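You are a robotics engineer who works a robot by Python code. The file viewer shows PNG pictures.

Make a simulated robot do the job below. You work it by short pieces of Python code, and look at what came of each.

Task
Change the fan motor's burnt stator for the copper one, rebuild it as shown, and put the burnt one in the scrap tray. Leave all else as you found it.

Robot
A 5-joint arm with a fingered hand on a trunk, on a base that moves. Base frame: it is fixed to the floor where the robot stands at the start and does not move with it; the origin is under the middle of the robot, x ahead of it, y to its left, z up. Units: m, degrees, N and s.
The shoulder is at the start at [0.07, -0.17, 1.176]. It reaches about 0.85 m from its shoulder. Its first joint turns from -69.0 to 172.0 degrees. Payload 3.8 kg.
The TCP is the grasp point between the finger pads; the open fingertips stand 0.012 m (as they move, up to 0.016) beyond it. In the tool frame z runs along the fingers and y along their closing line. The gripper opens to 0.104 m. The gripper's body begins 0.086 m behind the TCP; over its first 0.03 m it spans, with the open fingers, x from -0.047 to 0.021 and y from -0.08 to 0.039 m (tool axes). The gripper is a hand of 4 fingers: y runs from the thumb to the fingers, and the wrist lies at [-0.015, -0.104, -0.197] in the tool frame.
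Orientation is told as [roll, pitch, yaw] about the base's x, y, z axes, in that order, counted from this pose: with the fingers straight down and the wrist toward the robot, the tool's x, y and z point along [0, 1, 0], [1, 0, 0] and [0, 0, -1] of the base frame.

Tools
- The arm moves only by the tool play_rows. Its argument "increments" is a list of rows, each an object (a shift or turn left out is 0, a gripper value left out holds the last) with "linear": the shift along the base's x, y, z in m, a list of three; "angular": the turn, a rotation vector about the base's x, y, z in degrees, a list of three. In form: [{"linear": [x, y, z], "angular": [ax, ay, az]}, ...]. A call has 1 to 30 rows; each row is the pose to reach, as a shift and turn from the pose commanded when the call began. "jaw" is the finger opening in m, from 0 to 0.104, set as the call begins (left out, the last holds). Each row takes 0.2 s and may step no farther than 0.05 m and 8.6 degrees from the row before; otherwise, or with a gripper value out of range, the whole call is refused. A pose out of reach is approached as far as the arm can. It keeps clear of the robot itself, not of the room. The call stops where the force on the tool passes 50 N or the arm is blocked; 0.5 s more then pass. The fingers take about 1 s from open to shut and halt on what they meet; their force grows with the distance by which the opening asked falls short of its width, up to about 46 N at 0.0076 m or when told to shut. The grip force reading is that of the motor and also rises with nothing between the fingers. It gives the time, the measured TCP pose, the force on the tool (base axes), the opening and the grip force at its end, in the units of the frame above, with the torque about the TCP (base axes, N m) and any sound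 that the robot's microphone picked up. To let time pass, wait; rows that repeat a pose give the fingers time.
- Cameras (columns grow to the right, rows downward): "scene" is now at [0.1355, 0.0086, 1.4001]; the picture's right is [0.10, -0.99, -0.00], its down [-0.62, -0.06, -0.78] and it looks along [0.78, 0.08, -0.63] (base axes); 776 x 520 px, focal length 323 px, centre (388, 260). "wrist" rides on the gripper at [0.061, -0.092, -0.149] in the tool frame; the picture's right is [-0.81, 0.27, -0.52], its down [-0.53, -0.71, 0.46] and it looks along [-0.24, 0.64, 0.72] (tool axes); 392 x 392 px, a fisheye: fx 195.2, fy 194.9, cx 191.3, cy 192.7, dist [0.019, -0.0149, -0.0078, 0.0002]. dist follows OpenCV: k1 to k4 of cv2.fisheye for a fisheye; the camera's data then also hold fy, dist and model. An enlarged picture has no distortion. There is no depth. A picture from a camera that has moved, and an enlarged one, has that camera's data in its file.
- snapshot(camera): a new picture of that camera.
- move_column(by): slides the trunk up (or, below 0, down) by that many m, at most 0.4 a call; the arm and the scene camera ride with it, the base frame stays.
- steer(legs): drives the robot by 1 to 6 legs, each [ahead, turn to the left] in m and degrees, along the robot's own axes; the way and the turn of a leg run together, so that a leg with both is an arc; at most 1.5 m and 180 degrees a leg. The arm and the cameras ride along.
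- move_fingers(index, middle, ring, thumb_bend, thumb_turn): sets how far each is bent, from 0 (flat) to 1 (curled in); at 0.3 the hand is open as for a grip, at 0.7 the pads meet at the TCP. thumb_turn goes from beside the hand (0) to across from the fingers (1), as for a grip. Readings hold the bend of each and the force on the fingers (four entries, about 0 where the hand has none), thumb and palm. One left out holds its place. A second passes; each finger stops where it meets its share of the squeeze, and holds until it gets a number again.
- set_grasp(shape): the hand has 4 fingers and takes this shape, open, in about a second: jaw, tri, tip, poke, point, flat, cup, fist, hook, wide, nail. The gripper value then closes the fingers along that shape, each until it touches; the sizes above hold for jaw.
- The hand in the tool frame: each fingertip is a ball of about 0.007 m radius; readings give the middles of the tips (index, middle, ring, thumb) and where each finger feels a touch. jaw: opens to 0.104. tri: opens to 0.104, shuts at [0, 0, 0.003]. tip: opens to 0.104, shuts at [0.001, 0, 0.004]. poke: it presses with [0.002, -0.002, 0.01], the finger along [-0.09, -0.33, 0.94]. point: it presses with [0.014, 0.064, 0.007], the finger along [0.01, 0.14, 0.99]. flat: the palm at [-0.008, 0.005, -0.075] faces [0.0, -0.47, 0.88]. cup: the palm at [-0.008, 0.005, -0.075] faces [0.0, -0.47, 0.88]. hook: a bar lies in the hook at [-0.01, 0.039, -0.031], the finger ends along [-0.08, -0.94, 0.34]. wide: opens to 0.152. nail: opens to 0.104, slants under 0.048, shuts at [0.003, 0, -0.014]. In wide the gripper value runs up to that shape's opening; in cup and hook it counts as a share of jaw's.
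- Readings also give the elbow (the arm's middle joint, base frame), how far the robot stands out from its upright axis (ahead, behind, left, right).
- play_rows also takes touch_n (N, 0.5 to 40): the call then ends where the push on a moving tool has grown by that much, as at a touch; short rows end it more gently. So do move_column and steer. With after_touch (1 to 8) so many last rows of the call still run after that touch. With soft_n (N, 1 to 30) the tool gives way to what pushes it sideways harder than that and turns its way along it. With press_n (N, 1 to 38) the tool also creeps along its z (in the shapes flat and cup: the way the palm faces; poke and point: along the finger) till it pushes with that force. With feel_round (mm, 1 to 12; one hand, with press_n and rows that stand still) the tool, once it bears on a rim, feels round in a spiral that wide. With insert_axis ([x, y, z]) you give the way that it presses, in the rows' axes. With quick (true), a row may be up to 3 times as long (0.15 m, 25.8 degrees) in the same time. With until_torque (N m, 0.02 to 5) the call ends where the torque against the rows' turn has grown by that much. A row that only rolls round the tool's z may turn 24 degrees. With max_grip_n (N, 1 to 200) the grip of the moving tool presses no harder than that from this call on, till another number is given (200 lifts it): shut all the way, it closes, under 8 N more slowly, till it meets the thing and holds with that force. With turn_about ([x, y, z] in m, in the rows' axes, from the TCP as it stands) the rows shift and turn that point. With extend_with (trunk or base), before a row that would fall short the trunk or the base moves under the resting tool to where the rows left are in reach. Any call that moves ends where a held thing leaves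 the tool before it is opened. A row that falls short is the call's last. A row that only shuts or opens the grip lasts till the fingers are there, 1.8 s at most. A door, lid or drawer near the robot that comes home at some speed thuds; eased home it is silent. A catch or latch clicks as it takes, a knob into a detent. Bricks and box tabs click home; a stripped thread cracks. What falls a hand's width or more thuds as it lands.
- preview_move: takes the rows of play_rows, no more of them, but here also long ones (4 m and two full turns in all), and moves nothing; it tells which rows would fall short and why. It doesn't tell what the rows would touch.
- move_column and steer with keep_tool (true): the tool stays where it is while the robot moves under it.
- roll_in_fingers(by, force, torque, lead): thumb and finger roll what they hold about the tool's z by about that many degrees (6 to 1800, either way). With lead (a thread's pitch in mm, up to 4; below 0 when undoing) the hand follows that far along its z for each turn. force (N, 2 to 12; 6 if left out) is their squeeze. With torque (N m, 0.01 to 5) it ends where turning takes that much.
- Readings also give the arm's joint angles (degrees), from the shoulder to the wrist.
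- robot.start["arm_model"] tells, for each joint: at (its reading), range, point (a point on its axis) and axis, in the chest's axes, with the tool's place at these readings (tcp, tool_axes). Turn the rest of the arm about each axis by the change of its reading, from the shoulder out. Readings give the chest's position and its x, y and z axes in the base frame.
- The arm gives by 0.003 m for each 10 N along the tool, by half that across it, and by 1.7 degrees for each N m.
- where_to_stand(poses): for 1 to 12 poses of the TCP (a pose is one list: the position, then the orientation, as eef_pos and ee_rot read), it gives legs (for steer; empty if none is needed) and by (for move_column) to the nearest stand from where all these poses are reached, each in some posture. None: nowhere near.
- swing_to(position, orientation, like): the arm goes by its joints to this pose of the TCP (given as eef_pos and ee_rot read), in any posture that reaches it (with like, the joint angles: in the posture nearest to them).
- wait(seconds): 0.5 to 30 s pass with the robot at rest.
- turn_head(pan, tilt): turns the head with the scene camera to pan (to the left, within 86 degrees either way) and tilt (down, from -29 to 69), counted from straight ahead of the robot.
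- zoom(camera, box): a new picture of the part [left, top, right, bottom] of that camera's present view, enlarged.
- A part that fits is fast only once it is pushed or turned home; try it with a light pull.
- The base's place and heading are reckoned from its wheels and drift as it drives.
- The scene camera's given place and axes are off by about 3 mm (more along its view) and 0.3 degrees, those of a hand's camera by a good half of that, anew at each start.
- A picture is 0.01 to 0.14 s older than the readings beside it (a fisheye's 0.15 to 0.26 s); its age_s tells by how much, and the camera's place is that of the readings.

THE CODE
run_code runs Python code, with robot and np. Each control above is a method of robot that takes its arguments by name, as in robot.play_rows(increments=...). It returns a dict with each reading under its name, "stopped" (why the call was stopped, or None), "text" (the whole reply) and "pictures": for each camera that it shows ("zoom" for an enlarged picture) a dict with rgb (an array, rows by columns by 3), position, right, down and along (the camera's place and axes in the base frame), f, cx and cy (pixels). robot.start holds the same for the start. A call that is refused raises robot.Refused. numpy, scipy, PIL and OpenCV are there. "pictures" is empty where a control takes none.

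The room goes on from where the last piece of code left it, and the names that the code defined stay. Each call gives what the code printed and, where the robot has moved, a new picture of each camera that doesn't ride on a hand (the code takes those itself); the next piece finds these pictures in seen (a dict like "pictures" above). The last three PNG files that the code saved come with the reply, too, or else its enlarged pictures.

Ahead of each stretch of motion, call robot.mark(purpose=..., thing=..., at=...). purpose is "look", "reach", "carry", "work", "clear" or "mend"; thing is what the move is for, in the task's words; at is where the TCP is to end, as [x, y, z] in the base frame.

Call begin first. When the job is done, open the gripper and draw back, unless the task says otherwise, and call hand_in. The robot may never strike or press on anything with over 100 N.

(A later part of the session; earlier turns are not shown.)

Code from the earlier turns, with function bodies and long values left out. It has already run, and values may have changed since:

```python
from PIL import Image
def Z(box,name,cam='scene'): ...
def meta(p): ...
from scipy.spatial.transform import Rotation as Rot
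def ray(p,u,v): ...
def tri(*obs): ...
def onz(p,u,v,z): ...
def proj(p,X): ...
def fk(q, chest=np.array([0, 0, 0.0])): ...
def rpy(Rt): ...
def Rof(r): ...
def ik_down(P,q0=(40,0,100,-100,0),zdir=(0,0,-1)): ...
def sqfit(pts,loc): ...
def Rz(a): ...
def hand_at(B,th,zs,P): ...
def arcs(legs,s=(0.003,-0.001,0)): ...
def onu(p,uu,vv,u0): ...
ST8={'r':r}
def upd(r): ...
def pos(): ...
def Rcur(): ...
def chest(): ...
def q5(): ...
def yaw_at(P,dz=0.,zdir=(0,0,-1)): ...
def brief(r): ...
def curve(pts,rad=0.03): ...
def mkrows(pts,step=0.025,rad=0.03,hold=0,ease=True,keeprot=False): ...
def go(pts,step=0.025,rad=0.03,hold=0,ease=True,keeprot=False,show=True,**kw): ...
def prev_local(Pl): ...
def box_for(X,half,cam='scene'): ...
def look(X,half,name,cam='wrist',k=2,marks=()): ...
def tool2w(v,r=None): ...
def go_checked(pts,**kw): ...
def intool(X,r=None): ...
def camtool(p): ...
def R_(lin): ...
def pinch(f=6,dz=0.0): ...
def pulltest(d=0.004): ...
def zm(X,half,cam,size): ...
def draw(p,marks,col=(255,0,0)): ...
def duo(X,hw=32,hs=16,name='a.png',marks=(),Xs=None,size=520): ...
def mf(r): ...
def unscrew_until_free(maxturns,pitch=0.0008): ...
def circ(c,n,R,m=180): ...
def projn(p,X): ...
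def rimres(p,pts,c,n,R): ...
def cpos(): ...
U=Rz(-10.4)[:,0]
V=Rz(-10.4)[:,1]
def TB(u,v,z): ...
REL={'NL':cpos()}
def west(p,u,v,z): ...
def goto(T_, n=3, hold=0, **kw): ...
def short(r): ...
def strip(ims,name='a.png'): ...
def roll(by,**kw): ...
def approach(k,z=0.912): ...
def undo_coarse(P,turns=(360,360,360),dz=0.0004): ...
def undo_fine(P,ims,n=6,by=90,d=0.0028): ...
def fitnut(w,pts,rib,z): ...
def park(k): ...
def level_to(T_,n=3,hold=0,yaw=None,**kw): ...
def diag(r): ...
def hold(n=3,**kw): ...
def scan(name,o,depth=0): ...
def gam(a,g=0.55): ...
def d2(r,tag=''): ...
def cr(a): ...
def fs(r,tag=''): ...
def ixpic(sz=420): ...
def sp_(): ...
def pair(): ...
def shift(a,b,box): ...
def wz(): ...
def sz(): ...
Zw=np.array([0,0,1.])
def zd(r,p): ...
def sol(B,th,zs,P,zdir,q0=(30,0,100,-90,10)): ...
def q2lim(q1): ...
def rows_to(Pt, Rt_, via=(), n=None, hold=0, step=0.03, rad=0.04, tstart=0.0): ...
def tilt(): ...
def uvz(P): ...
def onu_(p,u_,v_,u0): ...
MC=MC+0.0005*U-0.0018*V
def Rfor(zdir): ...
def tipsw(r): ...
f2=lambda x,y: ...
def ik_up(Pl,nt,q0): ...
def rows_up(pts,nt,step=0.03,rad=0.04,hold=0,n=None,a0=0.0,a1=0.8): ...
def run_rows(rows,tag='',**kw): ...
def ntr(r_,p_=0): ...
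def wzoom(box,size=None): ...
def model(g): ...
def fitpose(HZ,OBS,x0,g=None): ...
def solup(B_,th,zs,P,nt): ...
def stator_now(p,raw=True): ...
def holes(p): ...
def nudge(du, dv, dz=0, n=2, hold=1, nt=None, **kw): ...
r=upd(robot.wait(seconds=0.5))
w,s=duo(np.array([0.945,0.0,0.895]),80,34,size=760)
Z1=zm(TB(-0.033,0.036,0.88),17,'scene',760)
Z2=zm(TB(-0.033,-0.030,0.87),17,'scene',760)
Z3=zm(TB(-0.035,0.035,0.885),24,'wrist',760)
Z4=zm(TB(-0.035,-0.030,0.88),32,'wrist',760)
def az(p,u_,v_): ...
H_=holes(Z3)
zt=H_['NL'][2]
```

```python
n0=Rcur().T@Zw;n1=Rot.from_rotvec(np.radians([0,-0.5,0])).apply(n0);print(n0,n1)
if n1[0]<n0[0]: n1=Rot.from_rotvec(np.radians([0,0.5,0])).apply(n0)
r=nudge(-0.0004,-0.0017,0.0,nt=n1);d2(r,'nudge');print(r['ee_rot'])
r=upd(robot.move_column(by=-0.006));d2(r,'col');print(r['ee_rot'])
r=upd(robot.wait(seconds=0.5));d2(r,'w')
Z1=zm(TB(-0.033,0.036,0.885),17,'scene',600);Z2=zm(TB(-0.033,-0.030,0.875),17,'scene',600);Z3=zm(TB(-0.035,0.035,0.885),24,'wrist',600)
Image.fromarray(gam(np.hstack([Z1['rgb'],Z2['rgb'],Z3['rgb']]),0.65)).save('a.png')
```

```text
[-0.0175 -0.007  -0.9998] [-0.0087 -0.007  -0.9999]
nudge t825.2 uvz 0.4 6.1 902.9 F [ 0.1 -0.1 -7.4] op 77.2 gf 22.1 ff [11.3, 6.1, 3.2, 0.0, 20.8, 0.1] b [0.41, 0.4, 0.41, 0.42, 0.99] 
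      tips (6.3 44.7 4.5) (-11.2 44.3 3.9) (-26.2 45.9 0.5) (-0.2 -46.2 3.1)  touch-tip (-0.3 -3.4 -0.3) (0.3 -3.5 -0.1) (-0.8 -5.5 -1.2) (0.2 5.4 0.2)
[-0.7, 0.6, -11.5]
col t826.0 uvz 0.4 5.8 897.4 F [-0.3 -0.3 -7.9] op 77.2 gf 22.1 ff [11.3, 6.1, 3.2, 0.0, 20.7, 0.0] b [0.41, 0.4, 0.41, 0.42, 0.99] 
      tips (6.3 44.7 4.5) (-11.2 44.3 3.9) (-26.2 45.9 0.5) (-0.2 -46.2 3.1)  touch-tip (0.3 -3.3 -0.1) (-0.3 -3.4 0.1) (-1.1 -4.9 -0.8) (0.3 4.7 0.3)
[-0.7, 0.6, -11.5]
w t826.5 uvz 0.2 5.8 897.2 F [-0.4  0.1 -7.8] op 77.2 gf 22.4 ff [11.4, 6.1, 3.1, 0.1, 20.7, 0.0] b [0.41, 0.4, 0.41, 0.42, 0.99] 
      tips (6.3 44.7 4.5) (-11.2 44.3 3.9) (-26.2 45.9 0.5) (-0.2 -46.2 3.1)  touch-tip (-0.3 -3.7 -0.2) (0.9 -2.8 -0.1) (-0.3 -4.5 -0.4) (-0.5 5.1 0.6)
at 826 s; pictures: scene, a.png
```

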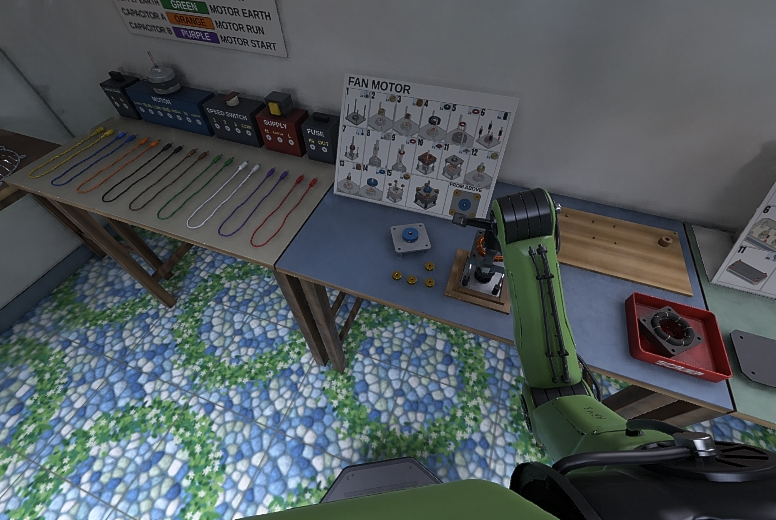

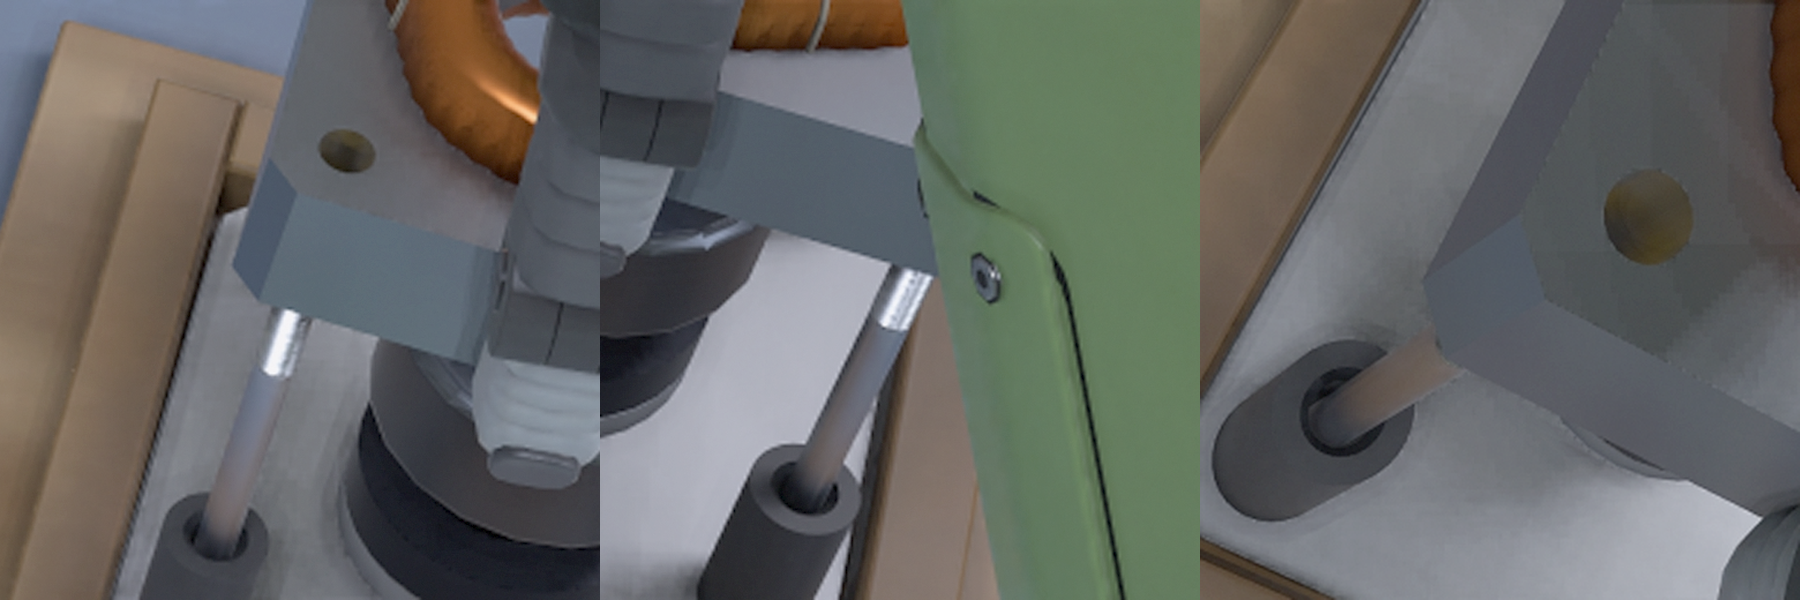

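```python
H_=holes(Z3);zt=H_['NL'][2]
for nm_,p_,bolt,hole in (('scene NL',Z1,[(228,510),(274,366),(291,313)],(347,150)),('wrist NL',Z3,[(132,422),(248,357)],(448,216))):
    ab=[az(p_,*b) for b in bolt];ah=az(p_,*hole);Hh=onz(p_,*hole,zt);rng=np.linalg.norm((Hh-p_['position'])[:2])
    print(nm_,np.round(ab,2),round(ah,2),'range',round(rng,3),'bolt left of hole by mm',np.round(np.radians(np.array(ab)-ah)*rng*1e3,2))
print('model holes',{k:uvz(v).round(1).tolist() for k,v in H_.items()},proj(Z3,H_['NL']).round(0))
print('scene hole',uvz(onz(Z1,347,150,zt)).round(1),'thread start',uvz(onz(Z1,274,364,0.874)).round(1),uvz(onz(Z2,295,318,0.874)).round(1))
print('wrist hole',uvz(onz(Z3,448,216,zt)).round(1),'spacer',uvz(onz(Z3,143,412,0.838)).round(1))
print('scene front edge', [uvz(onz(p_,*q_,zt)).round(1) for p_,q_ in ((Z1,(297,194)),(Z1,(500,252)),(Z2,(122,92)),(Z2,(310,146)))])
```

```text
scene NL [-2.96 -2.93 -2.92] -2.93 range 0.429 bolt left of hole by mm [-0.2   0.05  0.14]
wrist NL [-32.34 -33.01] -32.32 range 0.062 bolt left of hole by mm [-0.02 -0.74]
model holes {'FL': [28.4, 35.1, 915.6], 'NL': [-37.6, 36.0, 915.9], 'NR': [-38.5, -30.0, 915.4], 'FR': [27.5, -30.9, 915.1]} [438. 211.]
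scene hole [-35.3  36.2 915.9] thread start [-33.8  36.3 874. ] [-34.5 -30.2 874. ]
wrist hole [-37.6  35.3 915.9] spacer [-37.2  35.3 838. ]
scene front edge [array([-43.4,  40.2, 915.9]), array([-43.8,  17.7, 915.9]), array([-44.4,  -1.5, 915.9]), array([-44.8, -21.7, 915.9])]
at 826 s; pictures: none, as the robot has not moved
```

```python
print(uvz(pos()), uvz(cpos()))
w,s=duo(np.array([MC[0],MC[1],0.895]),hw=75,hs=28,size=700)
print(w['position'],s['position'])
```

```text
[  0.191    5.7903 897.2   ] [ -0.0246   4.8338 897.6676]
[0.8723 0.0794 1.0481] [0.5021 0.1372 1.4088]
at 826 s; pictures: a.png
```

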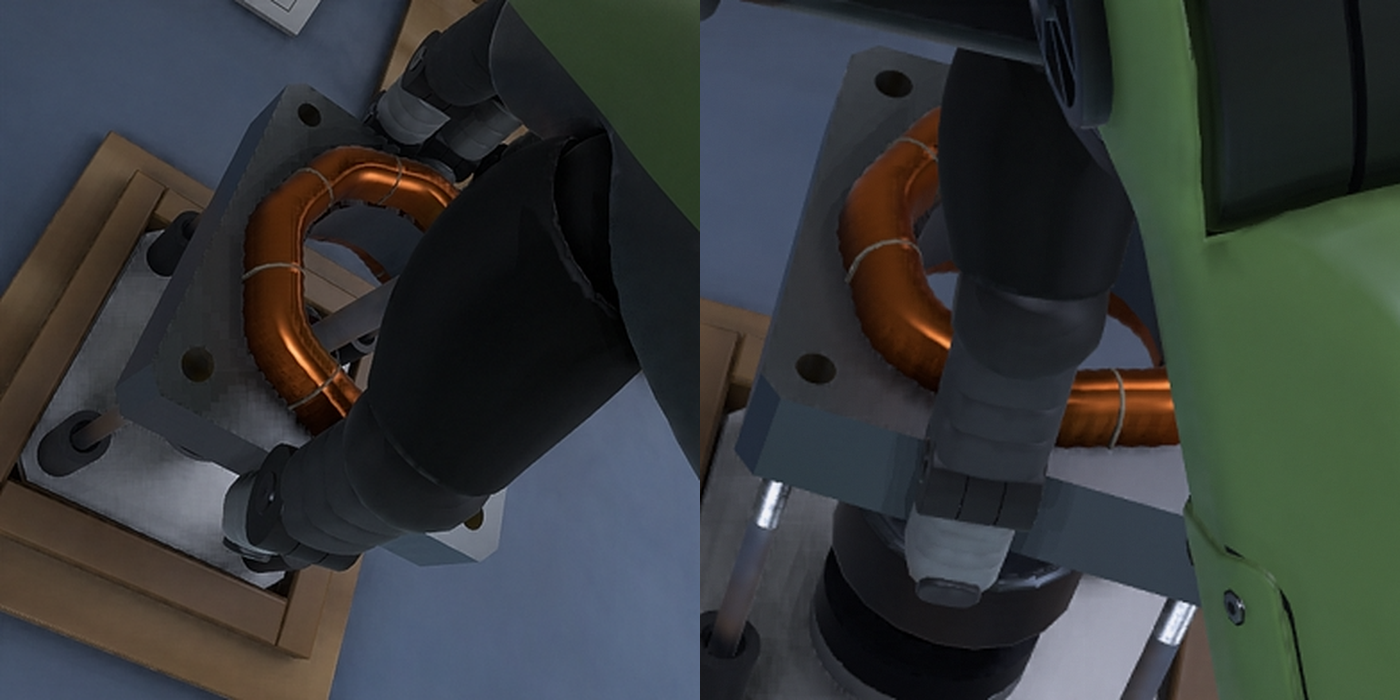

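```python
robot.mark(purpose='carry',thing='copper stator',at=[0.949,0.002,0.852])
r=nudge(0.0008,0,dz=-0.001,n=1,hold=1);d2(r,'nudge')
r=upd(robot.move_column(by=-0.016,touch_n=3));d2(r,'down1')
w,s=duo(np.array([MC[0],MC[1],0.885]),hw=75,hs=28,size=700)
```

```text
nudge t826.9 uvz 0.7 3.7 896.8 F [-0.2  0.2 -7.3] op 77.2 gf 21.6 ff [11.5, 6.1, 3.1, 0.1, 20.7, 0.0] b [0.41, 0.4, 0.41, 0.42, 0.99] 
      tips (6.3 44.7 4.5) (-11.2 44.3 3.9) (-26.2 45.9 0.5) (-0.2 -46.2 3.1)  touch-tip (0.4 -4.0 -0.9) (-0.1 -3.5 0.3) (-1.4 -4.5 -0.7) (0.0 5.5 -0.3)
down1 t828.4 uvz 2.0 5.0 882.6 F [-0.6  1.3 -6.8] op 79.1 gf 21.6 ff [11.3, 5.4, 3.4, 0.0, 20.4, 0.0] b [0.41, 0.4, 0.41, 0.41, 0.99] 
      tips (6.4 44.7 4.6) (-9.7 44.8 4.5) (-26.2 45.9 0.5) (-0.2 -46.2 3.1)  touch-tip (0.0 -4.2 -0.8) (-1.2 -3.8 -1.1) (-0.9 -4.5 -0.9) (0.4 5.4 -0.5)
at 828 s; pictures: scene, a.png
```

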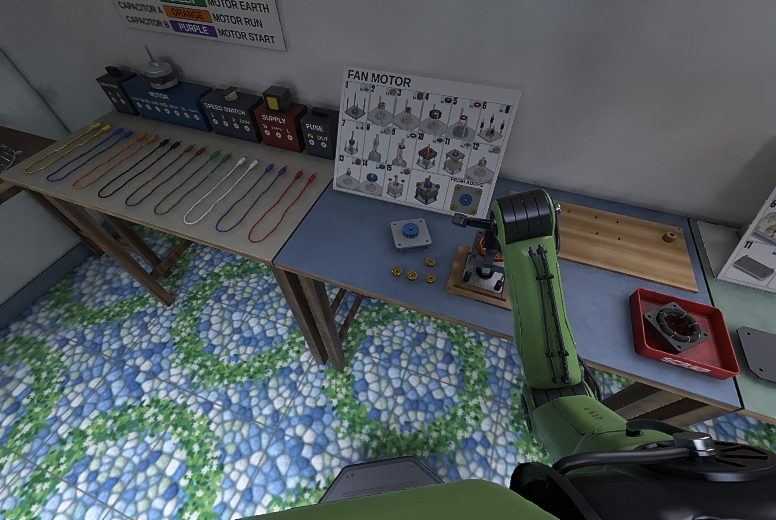

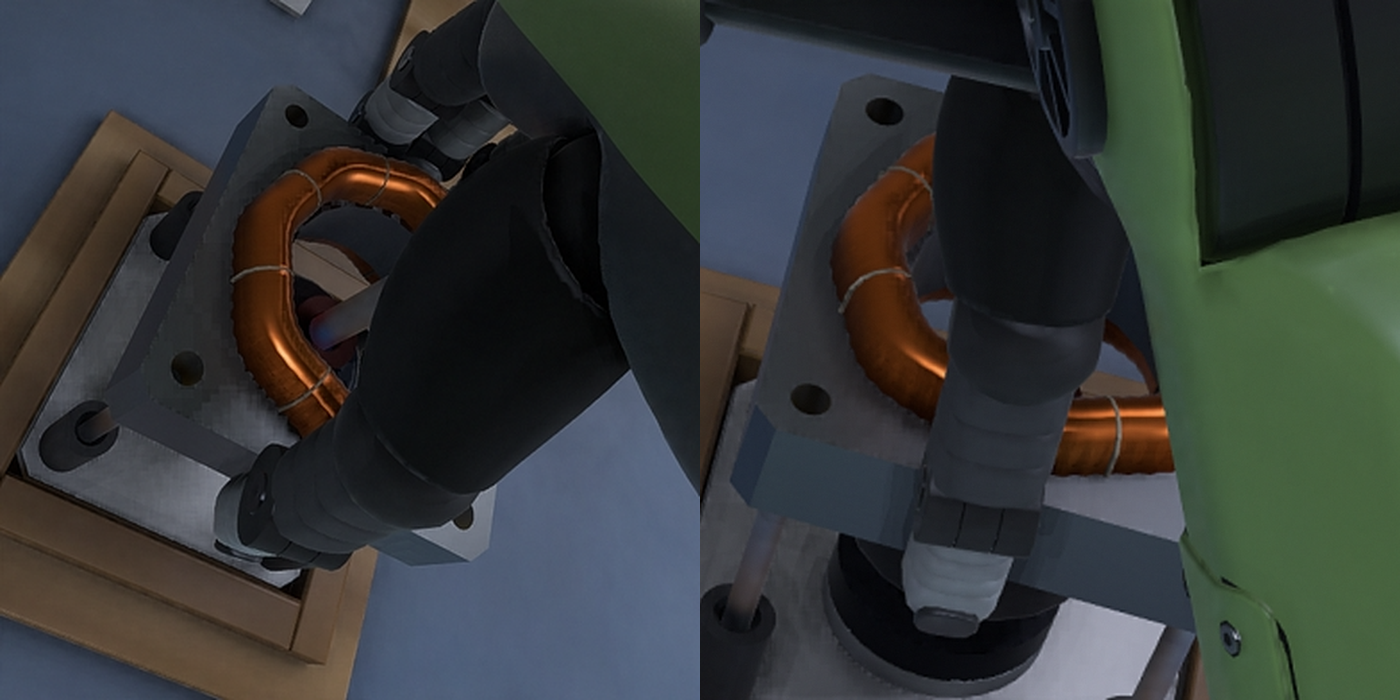

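```python
a=robot.zoom(camera='scene',box=[330,62,525,222])['pictures']['zoom']['rgb']
b=robot.zoom(camera='scene',box=[405,130,500,215])['pictures']['zoom']['rgb']
Image.fromarray(a).resize((a.shape[1]*2,a.shape[0]*2),Image.LANCZOS).save('a.png')
Image.fromarray(b).resize((b.shape[1]*2,b.shape[0]*2),Image.LANCZOS).save('b.png')
```

```text
at 828 s; pictures: a.png, b.png
```

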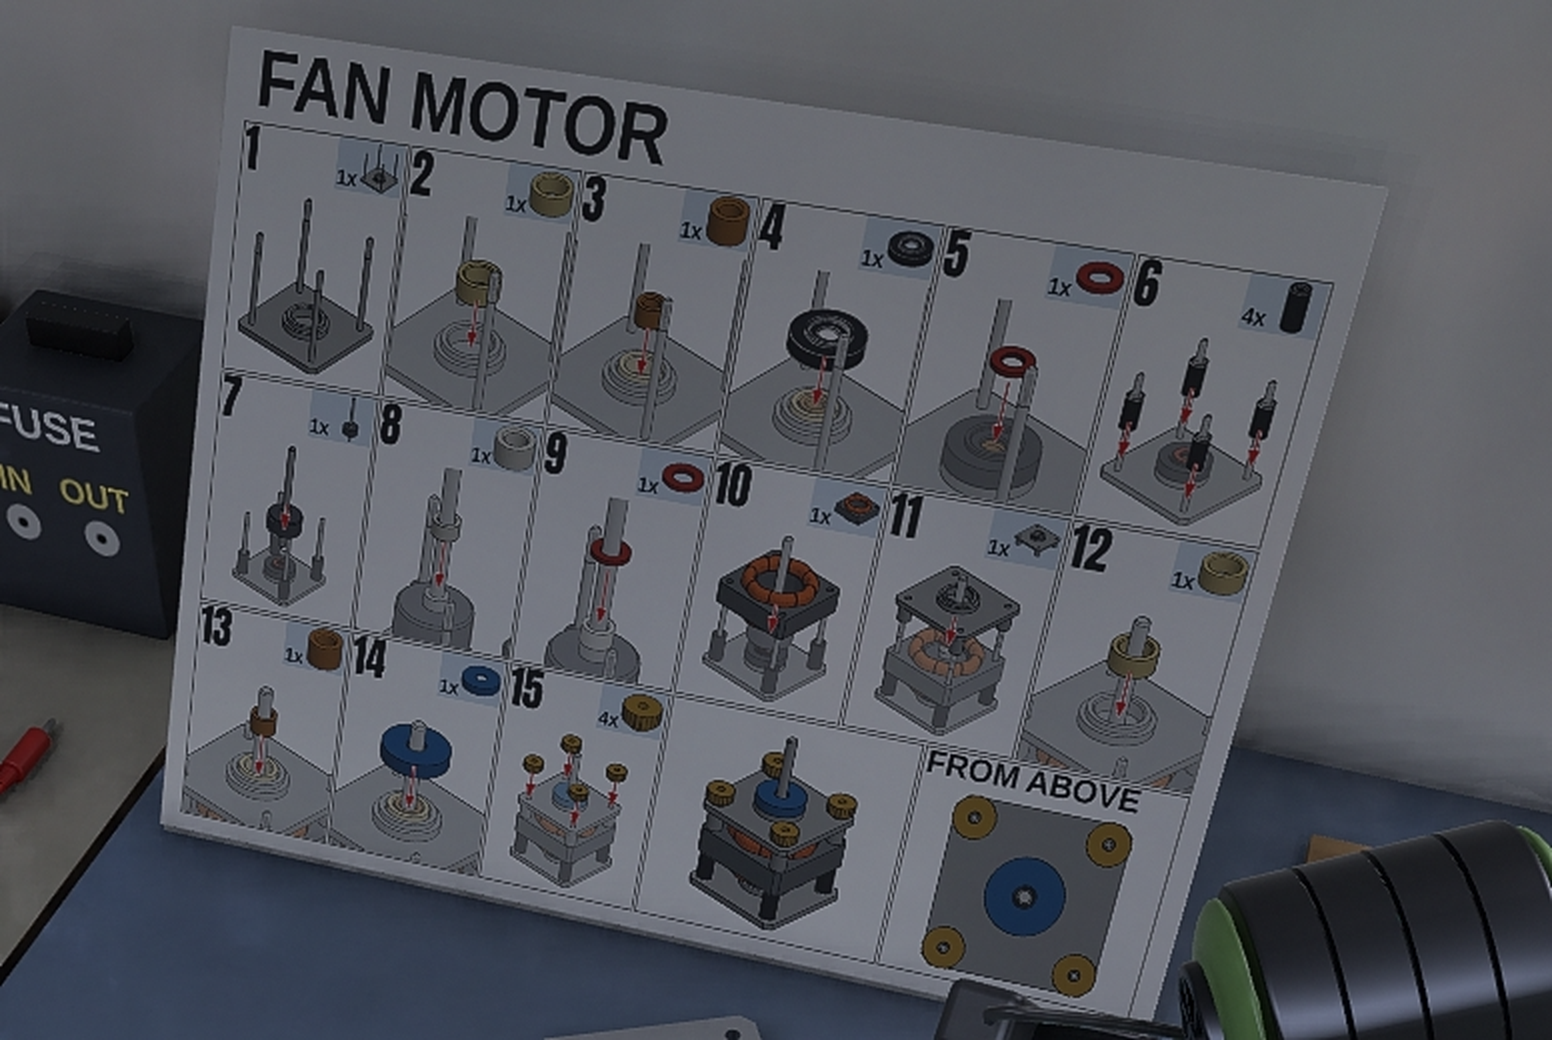

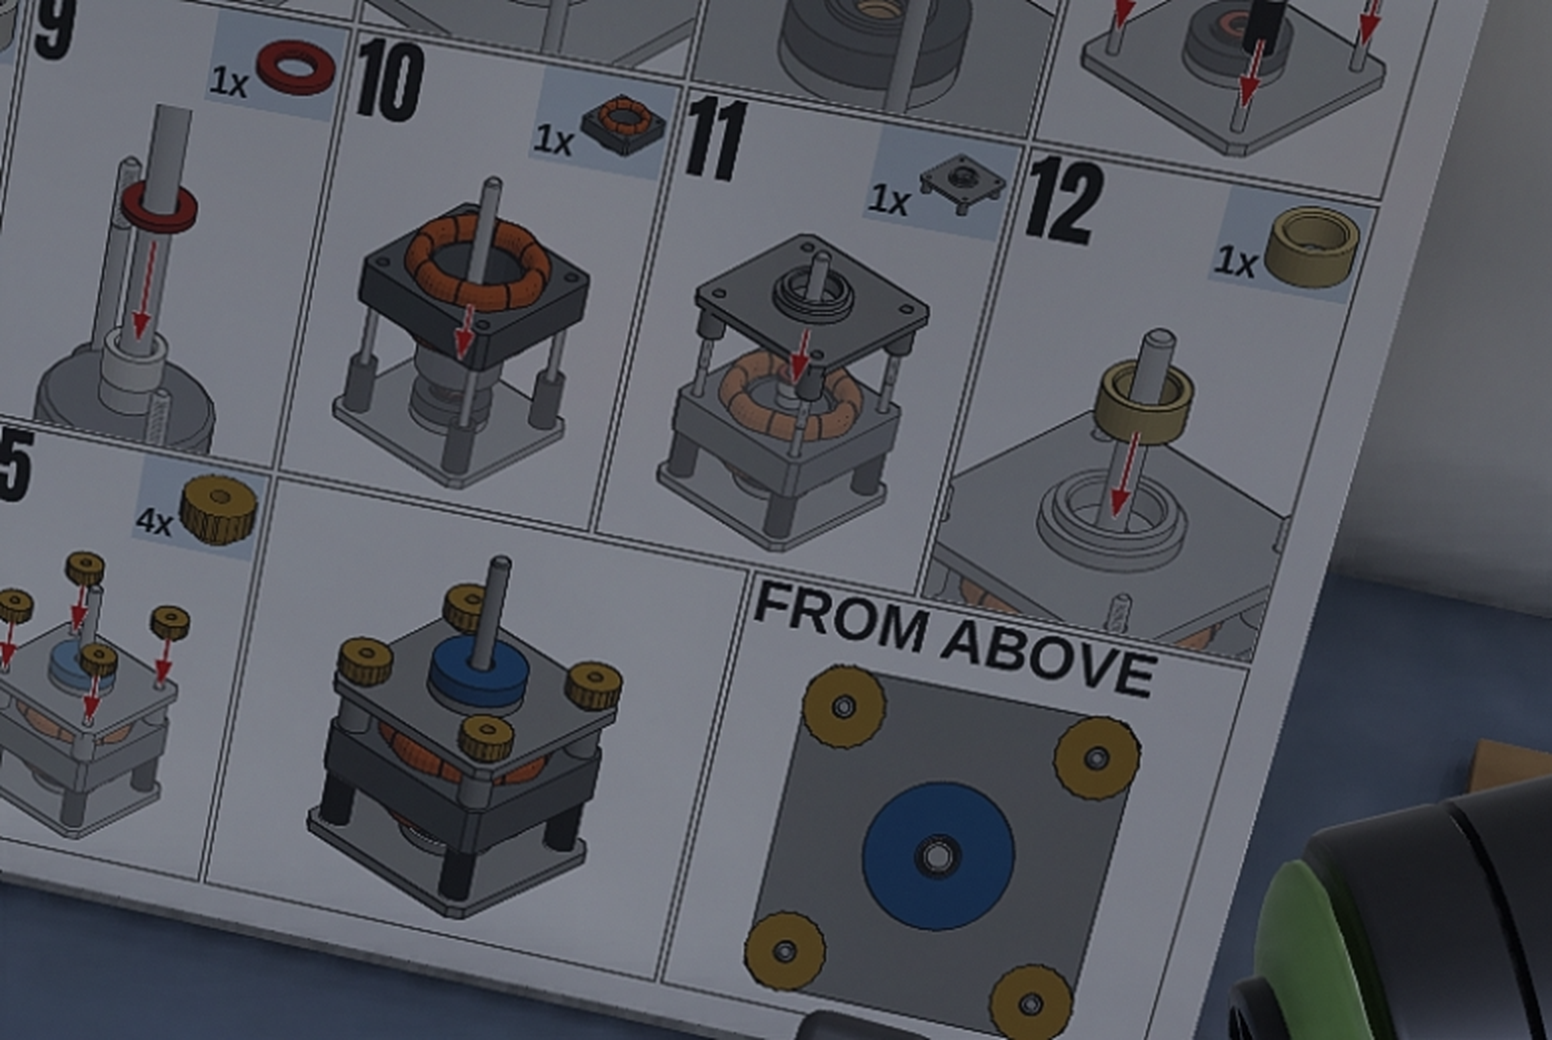

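```python
r=upd(robot.move_column(by=-0.031,touch_n=4));d2(r,'down2')
w,s=duo(np.array([MC[0],MC[1],0.86]),hw=75,hs=28,size=700)
```

```text
down2 t830.9 uvz 0.5 4.4 850.2 F [-0.1 -0.7 -5.7] op 78.0 gf 22.0 ff [11.7, 5.6, 2.7, 0.1, 20.5, 2.2] b [0.41, 0.41, 0.41, 0.41, 0.98] 
      tips (6.4 44.7 4.6) (-10.9 44.6 3.6) (-27.4 44.8 0.3) (0.8 -45.7 3.7)  touch-tip (0.3 -5.4 -0.7) (0.1 -4.6 0.4) (0.1 -4.9 0.2) (-0.2 3.9 -1.4)
at 831 s; pictures: scene, a.png
```

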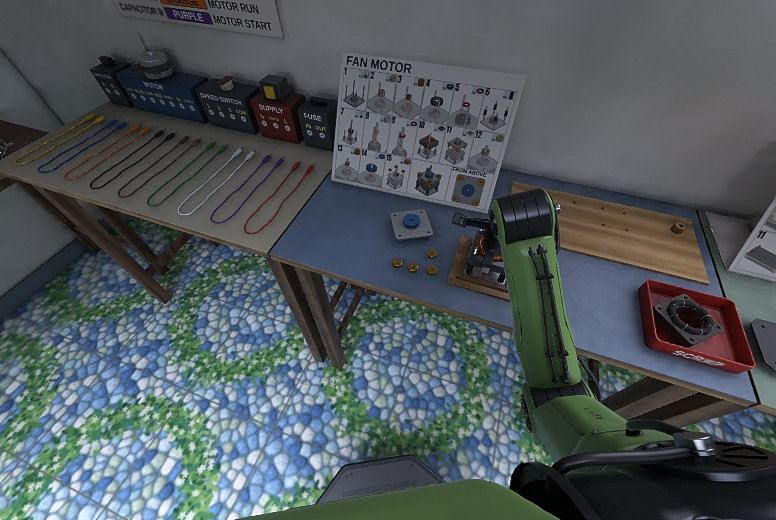

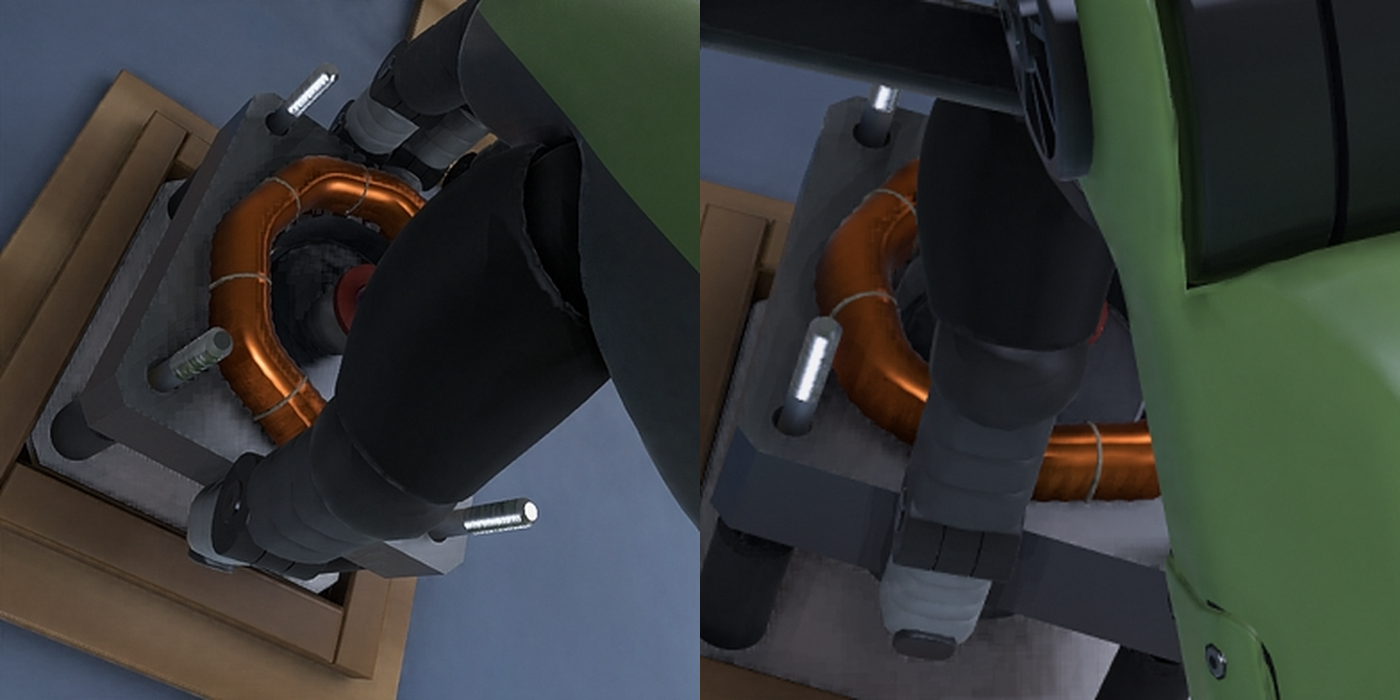

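```python
robot.mark(purpose='clear',thing='copper stator',at=[0.949,0.001,0.851])
r=upd(robot.play_rows(increments=[R_([0,0,0])]*3,jaw=0.089));d2(r,'open');print(r.get('sound'))
w,s=duo(np.array([MC[0],MC[1],0.86]),hw=75,hs=28,size=700)
```

```text
open t832.9 uvz 1.5 5.2 850.2 F [ 0.  -0.2  0.4] op 90.2 gf 0.1 ff [0.0, 0.1, 0.0, 0.0, 0.0, 2.2] b [0.35, 0.36, 0.36, 0.36, 0.98] 
      tips (5.8 52.0 4.8) (-11.4 51.0 3.9) (-26.5 51.5 -0.2) (0.5 -52.0 3.7)  touch-tip - - - -
None
at 833 s; pictures: scene, a.png
```

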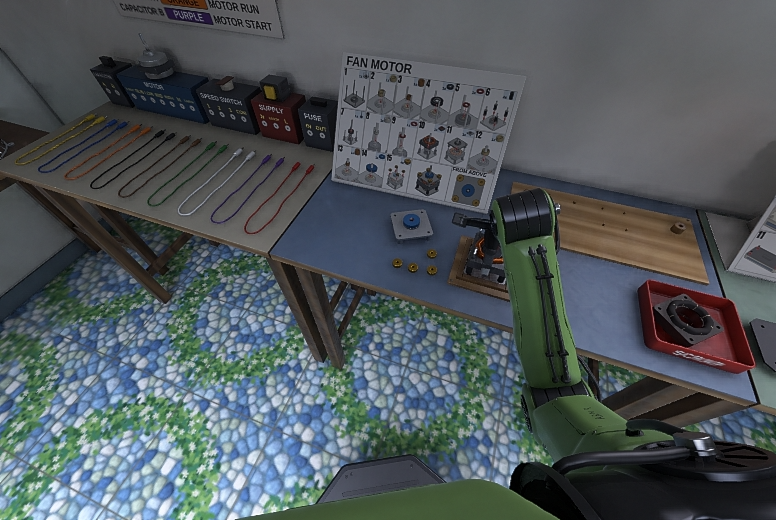

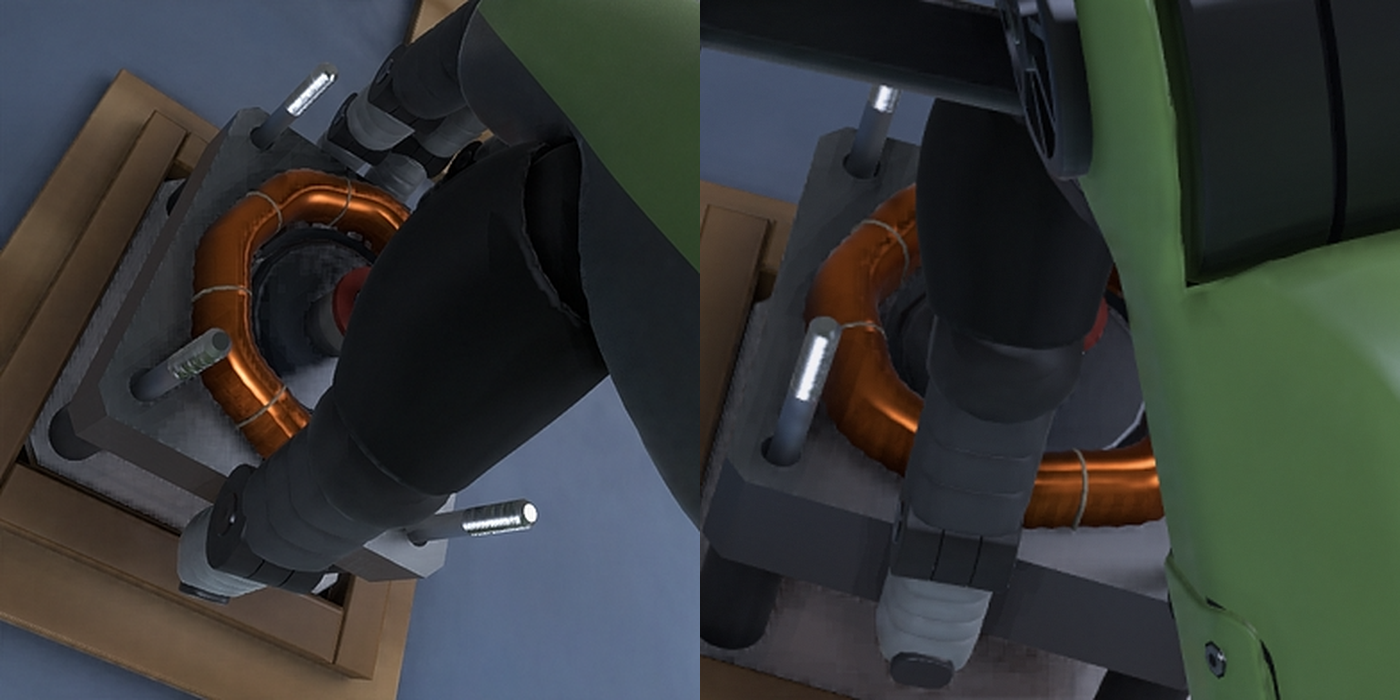

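```python
# NL bolt: tip and hole in scene; same vertical
T=onz(s,825,327,0.8905);u0=uvz(T)[0]/1e3
print('tip',uvz(T),'hole',uvz(onu_(s,781,449,u0)))
T=onz(w,219,343,0.8905);o,d=ray(w,147,386);hd=np.linalg.norm((T-o)[:2]);print('wrist tip',uvz(T),'hole z',o[2]+d[2]*hd/np.linalg.norm(d[:2]))
print(ST8['r']['chest position'],ST8['r']['joint angles'],ST8['r']['ee_rot'])
```

```text
tip [-34.5552  36.4104 890.5   ] hole [-34.5552  36.8678 860.2727]
wrist tip [-35.872   34.2279 890.5   ] hole z 0.8588357916636761
[0.3802, 0.1087, 1.1564] [19.0, 17.8, 0.0, 119.6, 0.0, -106.6, 28.0] [-0.7, 0.6, -11.5]
at 833 s; pictures: none, as the robot has not moved
```

```python
robot.mark(purpose='clear',thing='copper stator',at=[0.949,0.001,0.969])
r=upd(robot.move_column(by=0.119));d2(r,'up');print(r['ee_rot'],r['chest position'])
w,s=duo(np.array([MC[0],MC[1],0.895]),hw=62,hs=30,size=760)
WM,SM=w,s;RM=dict(r);print(uvz(cpos()),w.get('age_s'))
for dz in (0,-0.0125,-0.025):
    print(dz,yaw_at(REL['plate'],dz)[0:2])
```

```text
up t834.9 uvz 2.5 3.4 967.1 F [-0.1  0.   0.2] op 90.2 gf 0.0 ff [0.0, 0.1, 0.0, 0.0, 0.0, 0.0] b [0.35, 0.36, 0.36, 0.36, 0.98] 
      tips (5.8 52.0 4.8) (-11.4 51.0 3.9) (-26.5 51.5 -0.2) (0.5 -52.0 3.7)  touch-tip - - - -
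[-0.5, 0.3, -11.5] [0.3805, 0.1106, 1.275]
[  2.7153   3.1538 966.894 ] 0.191
0 (array([-0.0005,  0.0007, 20.7956]), array([ 27.5848,  -1.8576,  75.4096, -66.0332,  -2.7598]))
-0.0125 (array([-0.0005,  0.0007, 20.8455]), array([ 27.9176,  -1.8862,  77.3978, -68.3555,  -2.7935]))
-0.025 (array([-0.0005,  0.0007, 20.8947]), array([ 28.3357,  -1.914 ,  79.2573, -70.6343,  -2.8233]))
at 835 s; pictures: scene, a.png
```

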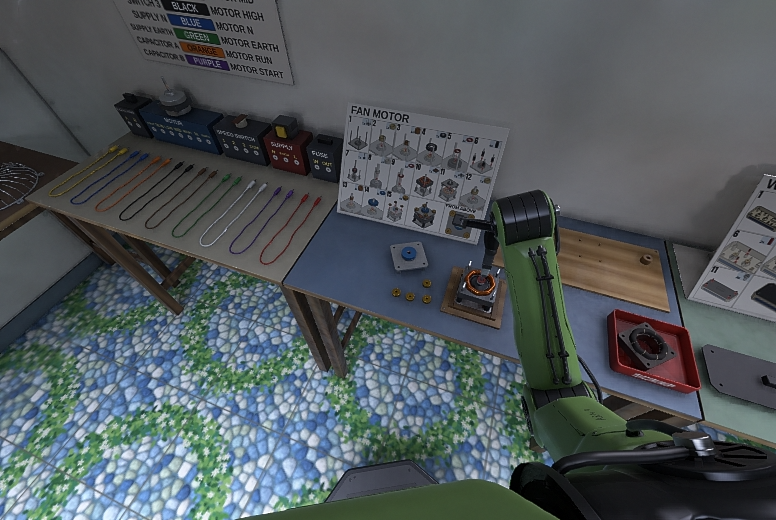

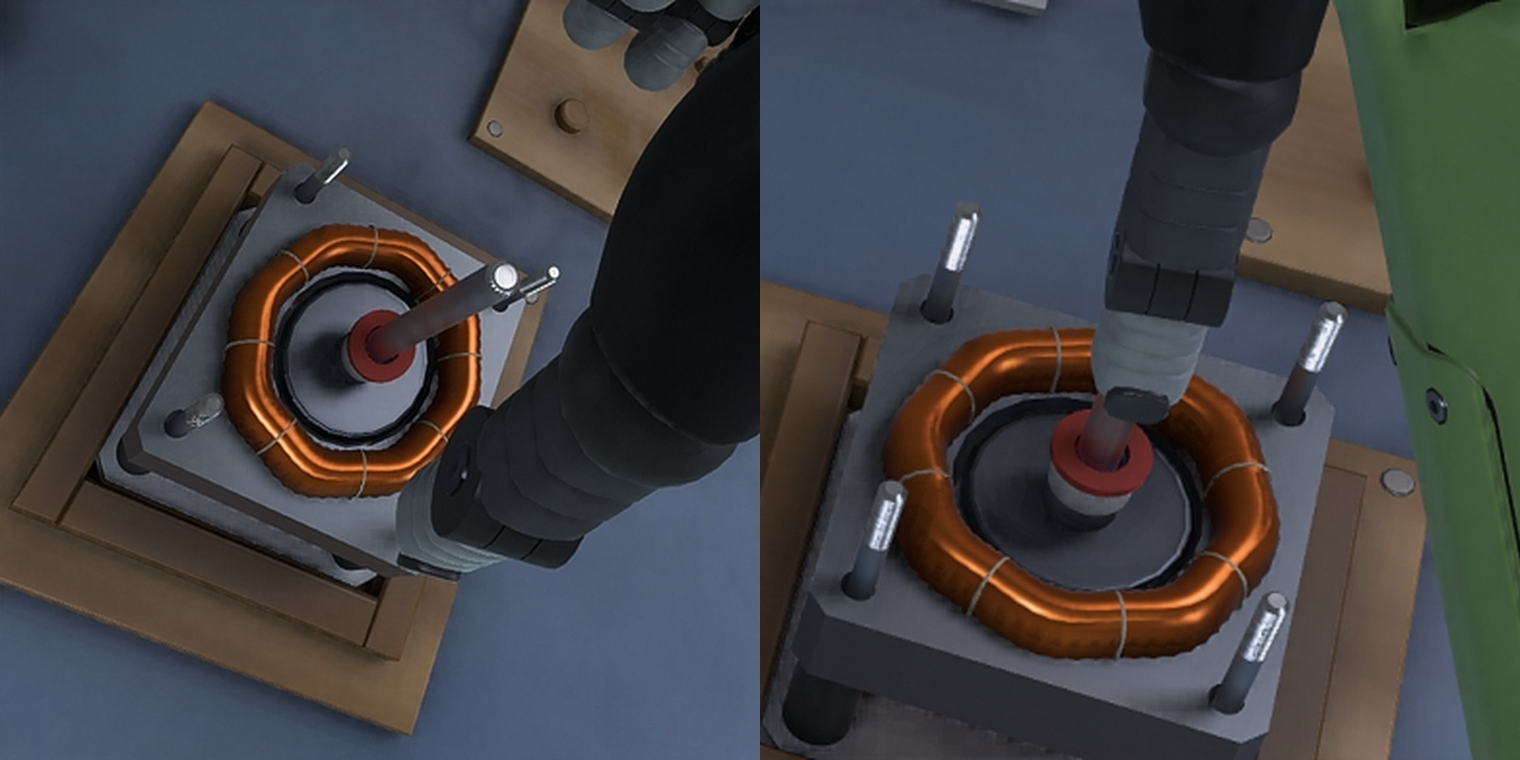

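```python
w,s=duo(np.array([MC[0],MC[1],0.905]),hw=50,hs=30,size=760)
WM,SM=w,s
sp=zm(np.array([1.031,0.177,0.82]),32,'scene',760);Image.fromarray(draw(sp,[REL['plate']])).save('b.png')
print(camtool(w))
```

```text
(array([ 0.9516, -0.0015,  0.9675]), array([ -0.5641,   0.2065, -11.3907]))
at 835 s; pictures: a.png, b.png
```

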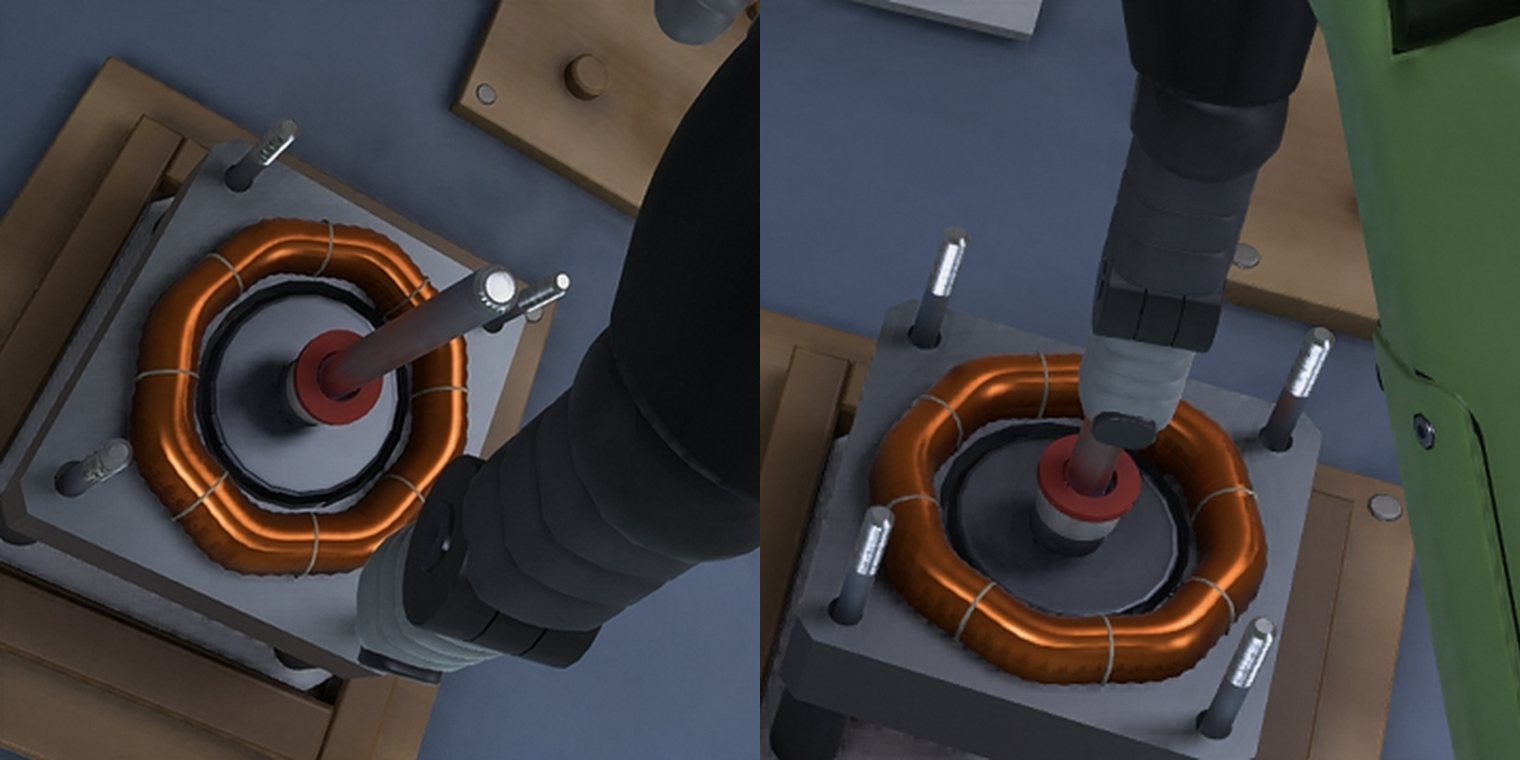

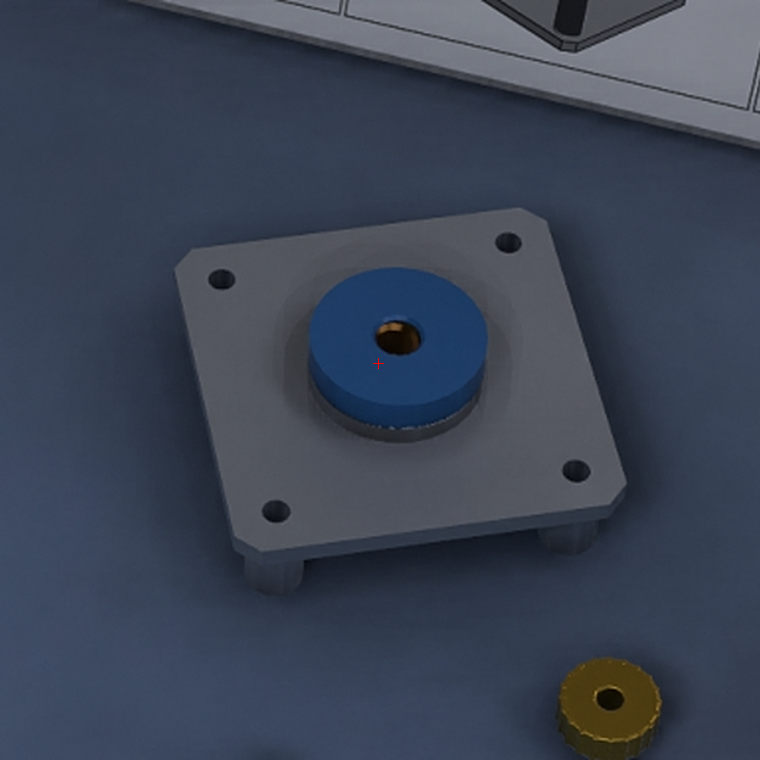

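```python
LOC={'FL':(.033,.033),'FR':(.033,-.033),'NR':(-.033,-.033),'NL':(-.033,.033)}
tw={'FL':(289,128),'FR':(563,282),'NL':(119,452)}
ts={'FL':(957,234),'FR':(1322,335),'NR':(1263,626),'NL':(880,513)}
for z in (0.8905,0.892):
  for nm,p,t in(('wrist',WM,tw),('scene',SM,ts)):
    o,a,sc,res=sqfit([onz(p,*t[k],z) for k in t],[LOC[k] for k in t]);print(z,nm,uvz(np.r_[o,z]).round(1),round(a,1),round(sc,4),res.round(2))
for z in (0.9405,0.9415,0.9425): print('shaft',uvz(onz(WM,499,287,z)).round(1))
print('washer',uvz(onz(WM,339,377,0.868)).round(1),uvz(onz(SM,1089,478,0.868)).round(1))
tp={'FL':(222,279),'FR':(509,242),'NR':(576,471),'NL':(276,511)}
for z in (0.821,0.8225,0.824):
    o,a,sc,res=sqfit([onz(sp,*tp[k],z) for k in tp],[LOC[k] for k in tp]);print(z,o.round(4),round(a,1),round(sc,4),res.round(2))
```

```text
0.8905 wrist [ -2.5   1.6 890.5] -10.7 1.0029 [0.13 0.09 0.09]
0.8905 scene [ -1.2   3.1 890.5] -10.8 0.9958 [0.17 0.13 0.08 0.15]
0.892 wrist [ -3.    2.1 892. ] -10.7 0.9962 [0.13 0.09 0.09]
0.892 scene [ -2.4   3.3 892. ] -10.8 0.9933 [0.17 0.12 0.08 0.15]
shaft [ -1.9   0.5 940.5]
shaft [ -2.3   0.9 941.5]
shaft [ -2.8   1.2 942.5]
washer [ -0.5  -0.7 868. ] [  3.2   1.6 868. ]
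0.821 [1.0324 0.1733] 19.1 1.0001 [0.06 0.09 0.06 0.02]
0.8225 [1.0312 0.1732] 19.1 0.9978 [0.06 0.09 0.06 0.02]
0.824 [1.03   0.1731] 19.1 0.9955 [0.06 0.09 0.06 0.02]
at 835 s; pictures: none, as the robot has not moved
```

```python
SHW=onz(WM,499,287,0.9415)
PP=np.array([1.031,0.177,0.8235])
robot.mark(purpose='reach',thing='top plate',at=list(PP))
p0=pos()
r=go_checked([[0.995,0.10,0.97],[PP[0],PP[1],0.93],[PP[0],PP[1],0.848]],step=0.032,rad=0.04,hold=2,show=False,jaw=0.104);d2(r,'over plate');print(r['eef_pos'],r['ee_rot'])
w,s=duo(np.array([1.032,0.173,0.822]),hw=75,hs=30,size=760)
```

```text
over plate t837.7 uvz 49.5 191.8 849.3 F [-0.2  0.1 -0.1] op 95.6 gf 0.0 ff [0.1, 0.0, 0.1, 0.1, 0.0, 0.1] b [0.31, 0.3, 0.3, 0.34, 0.97] 
      tips (6.0 58.8 2.9) (-11.3 59.1 4.7) (-28.4 60.2 -0.3) (0.4 -59.4 0.8)  touch-tip - - - -
[1.0315, 0.1758, 0.8493] [-0.2, 0.1, 21.1]
at 841 s; pictures: scene, a.png
```

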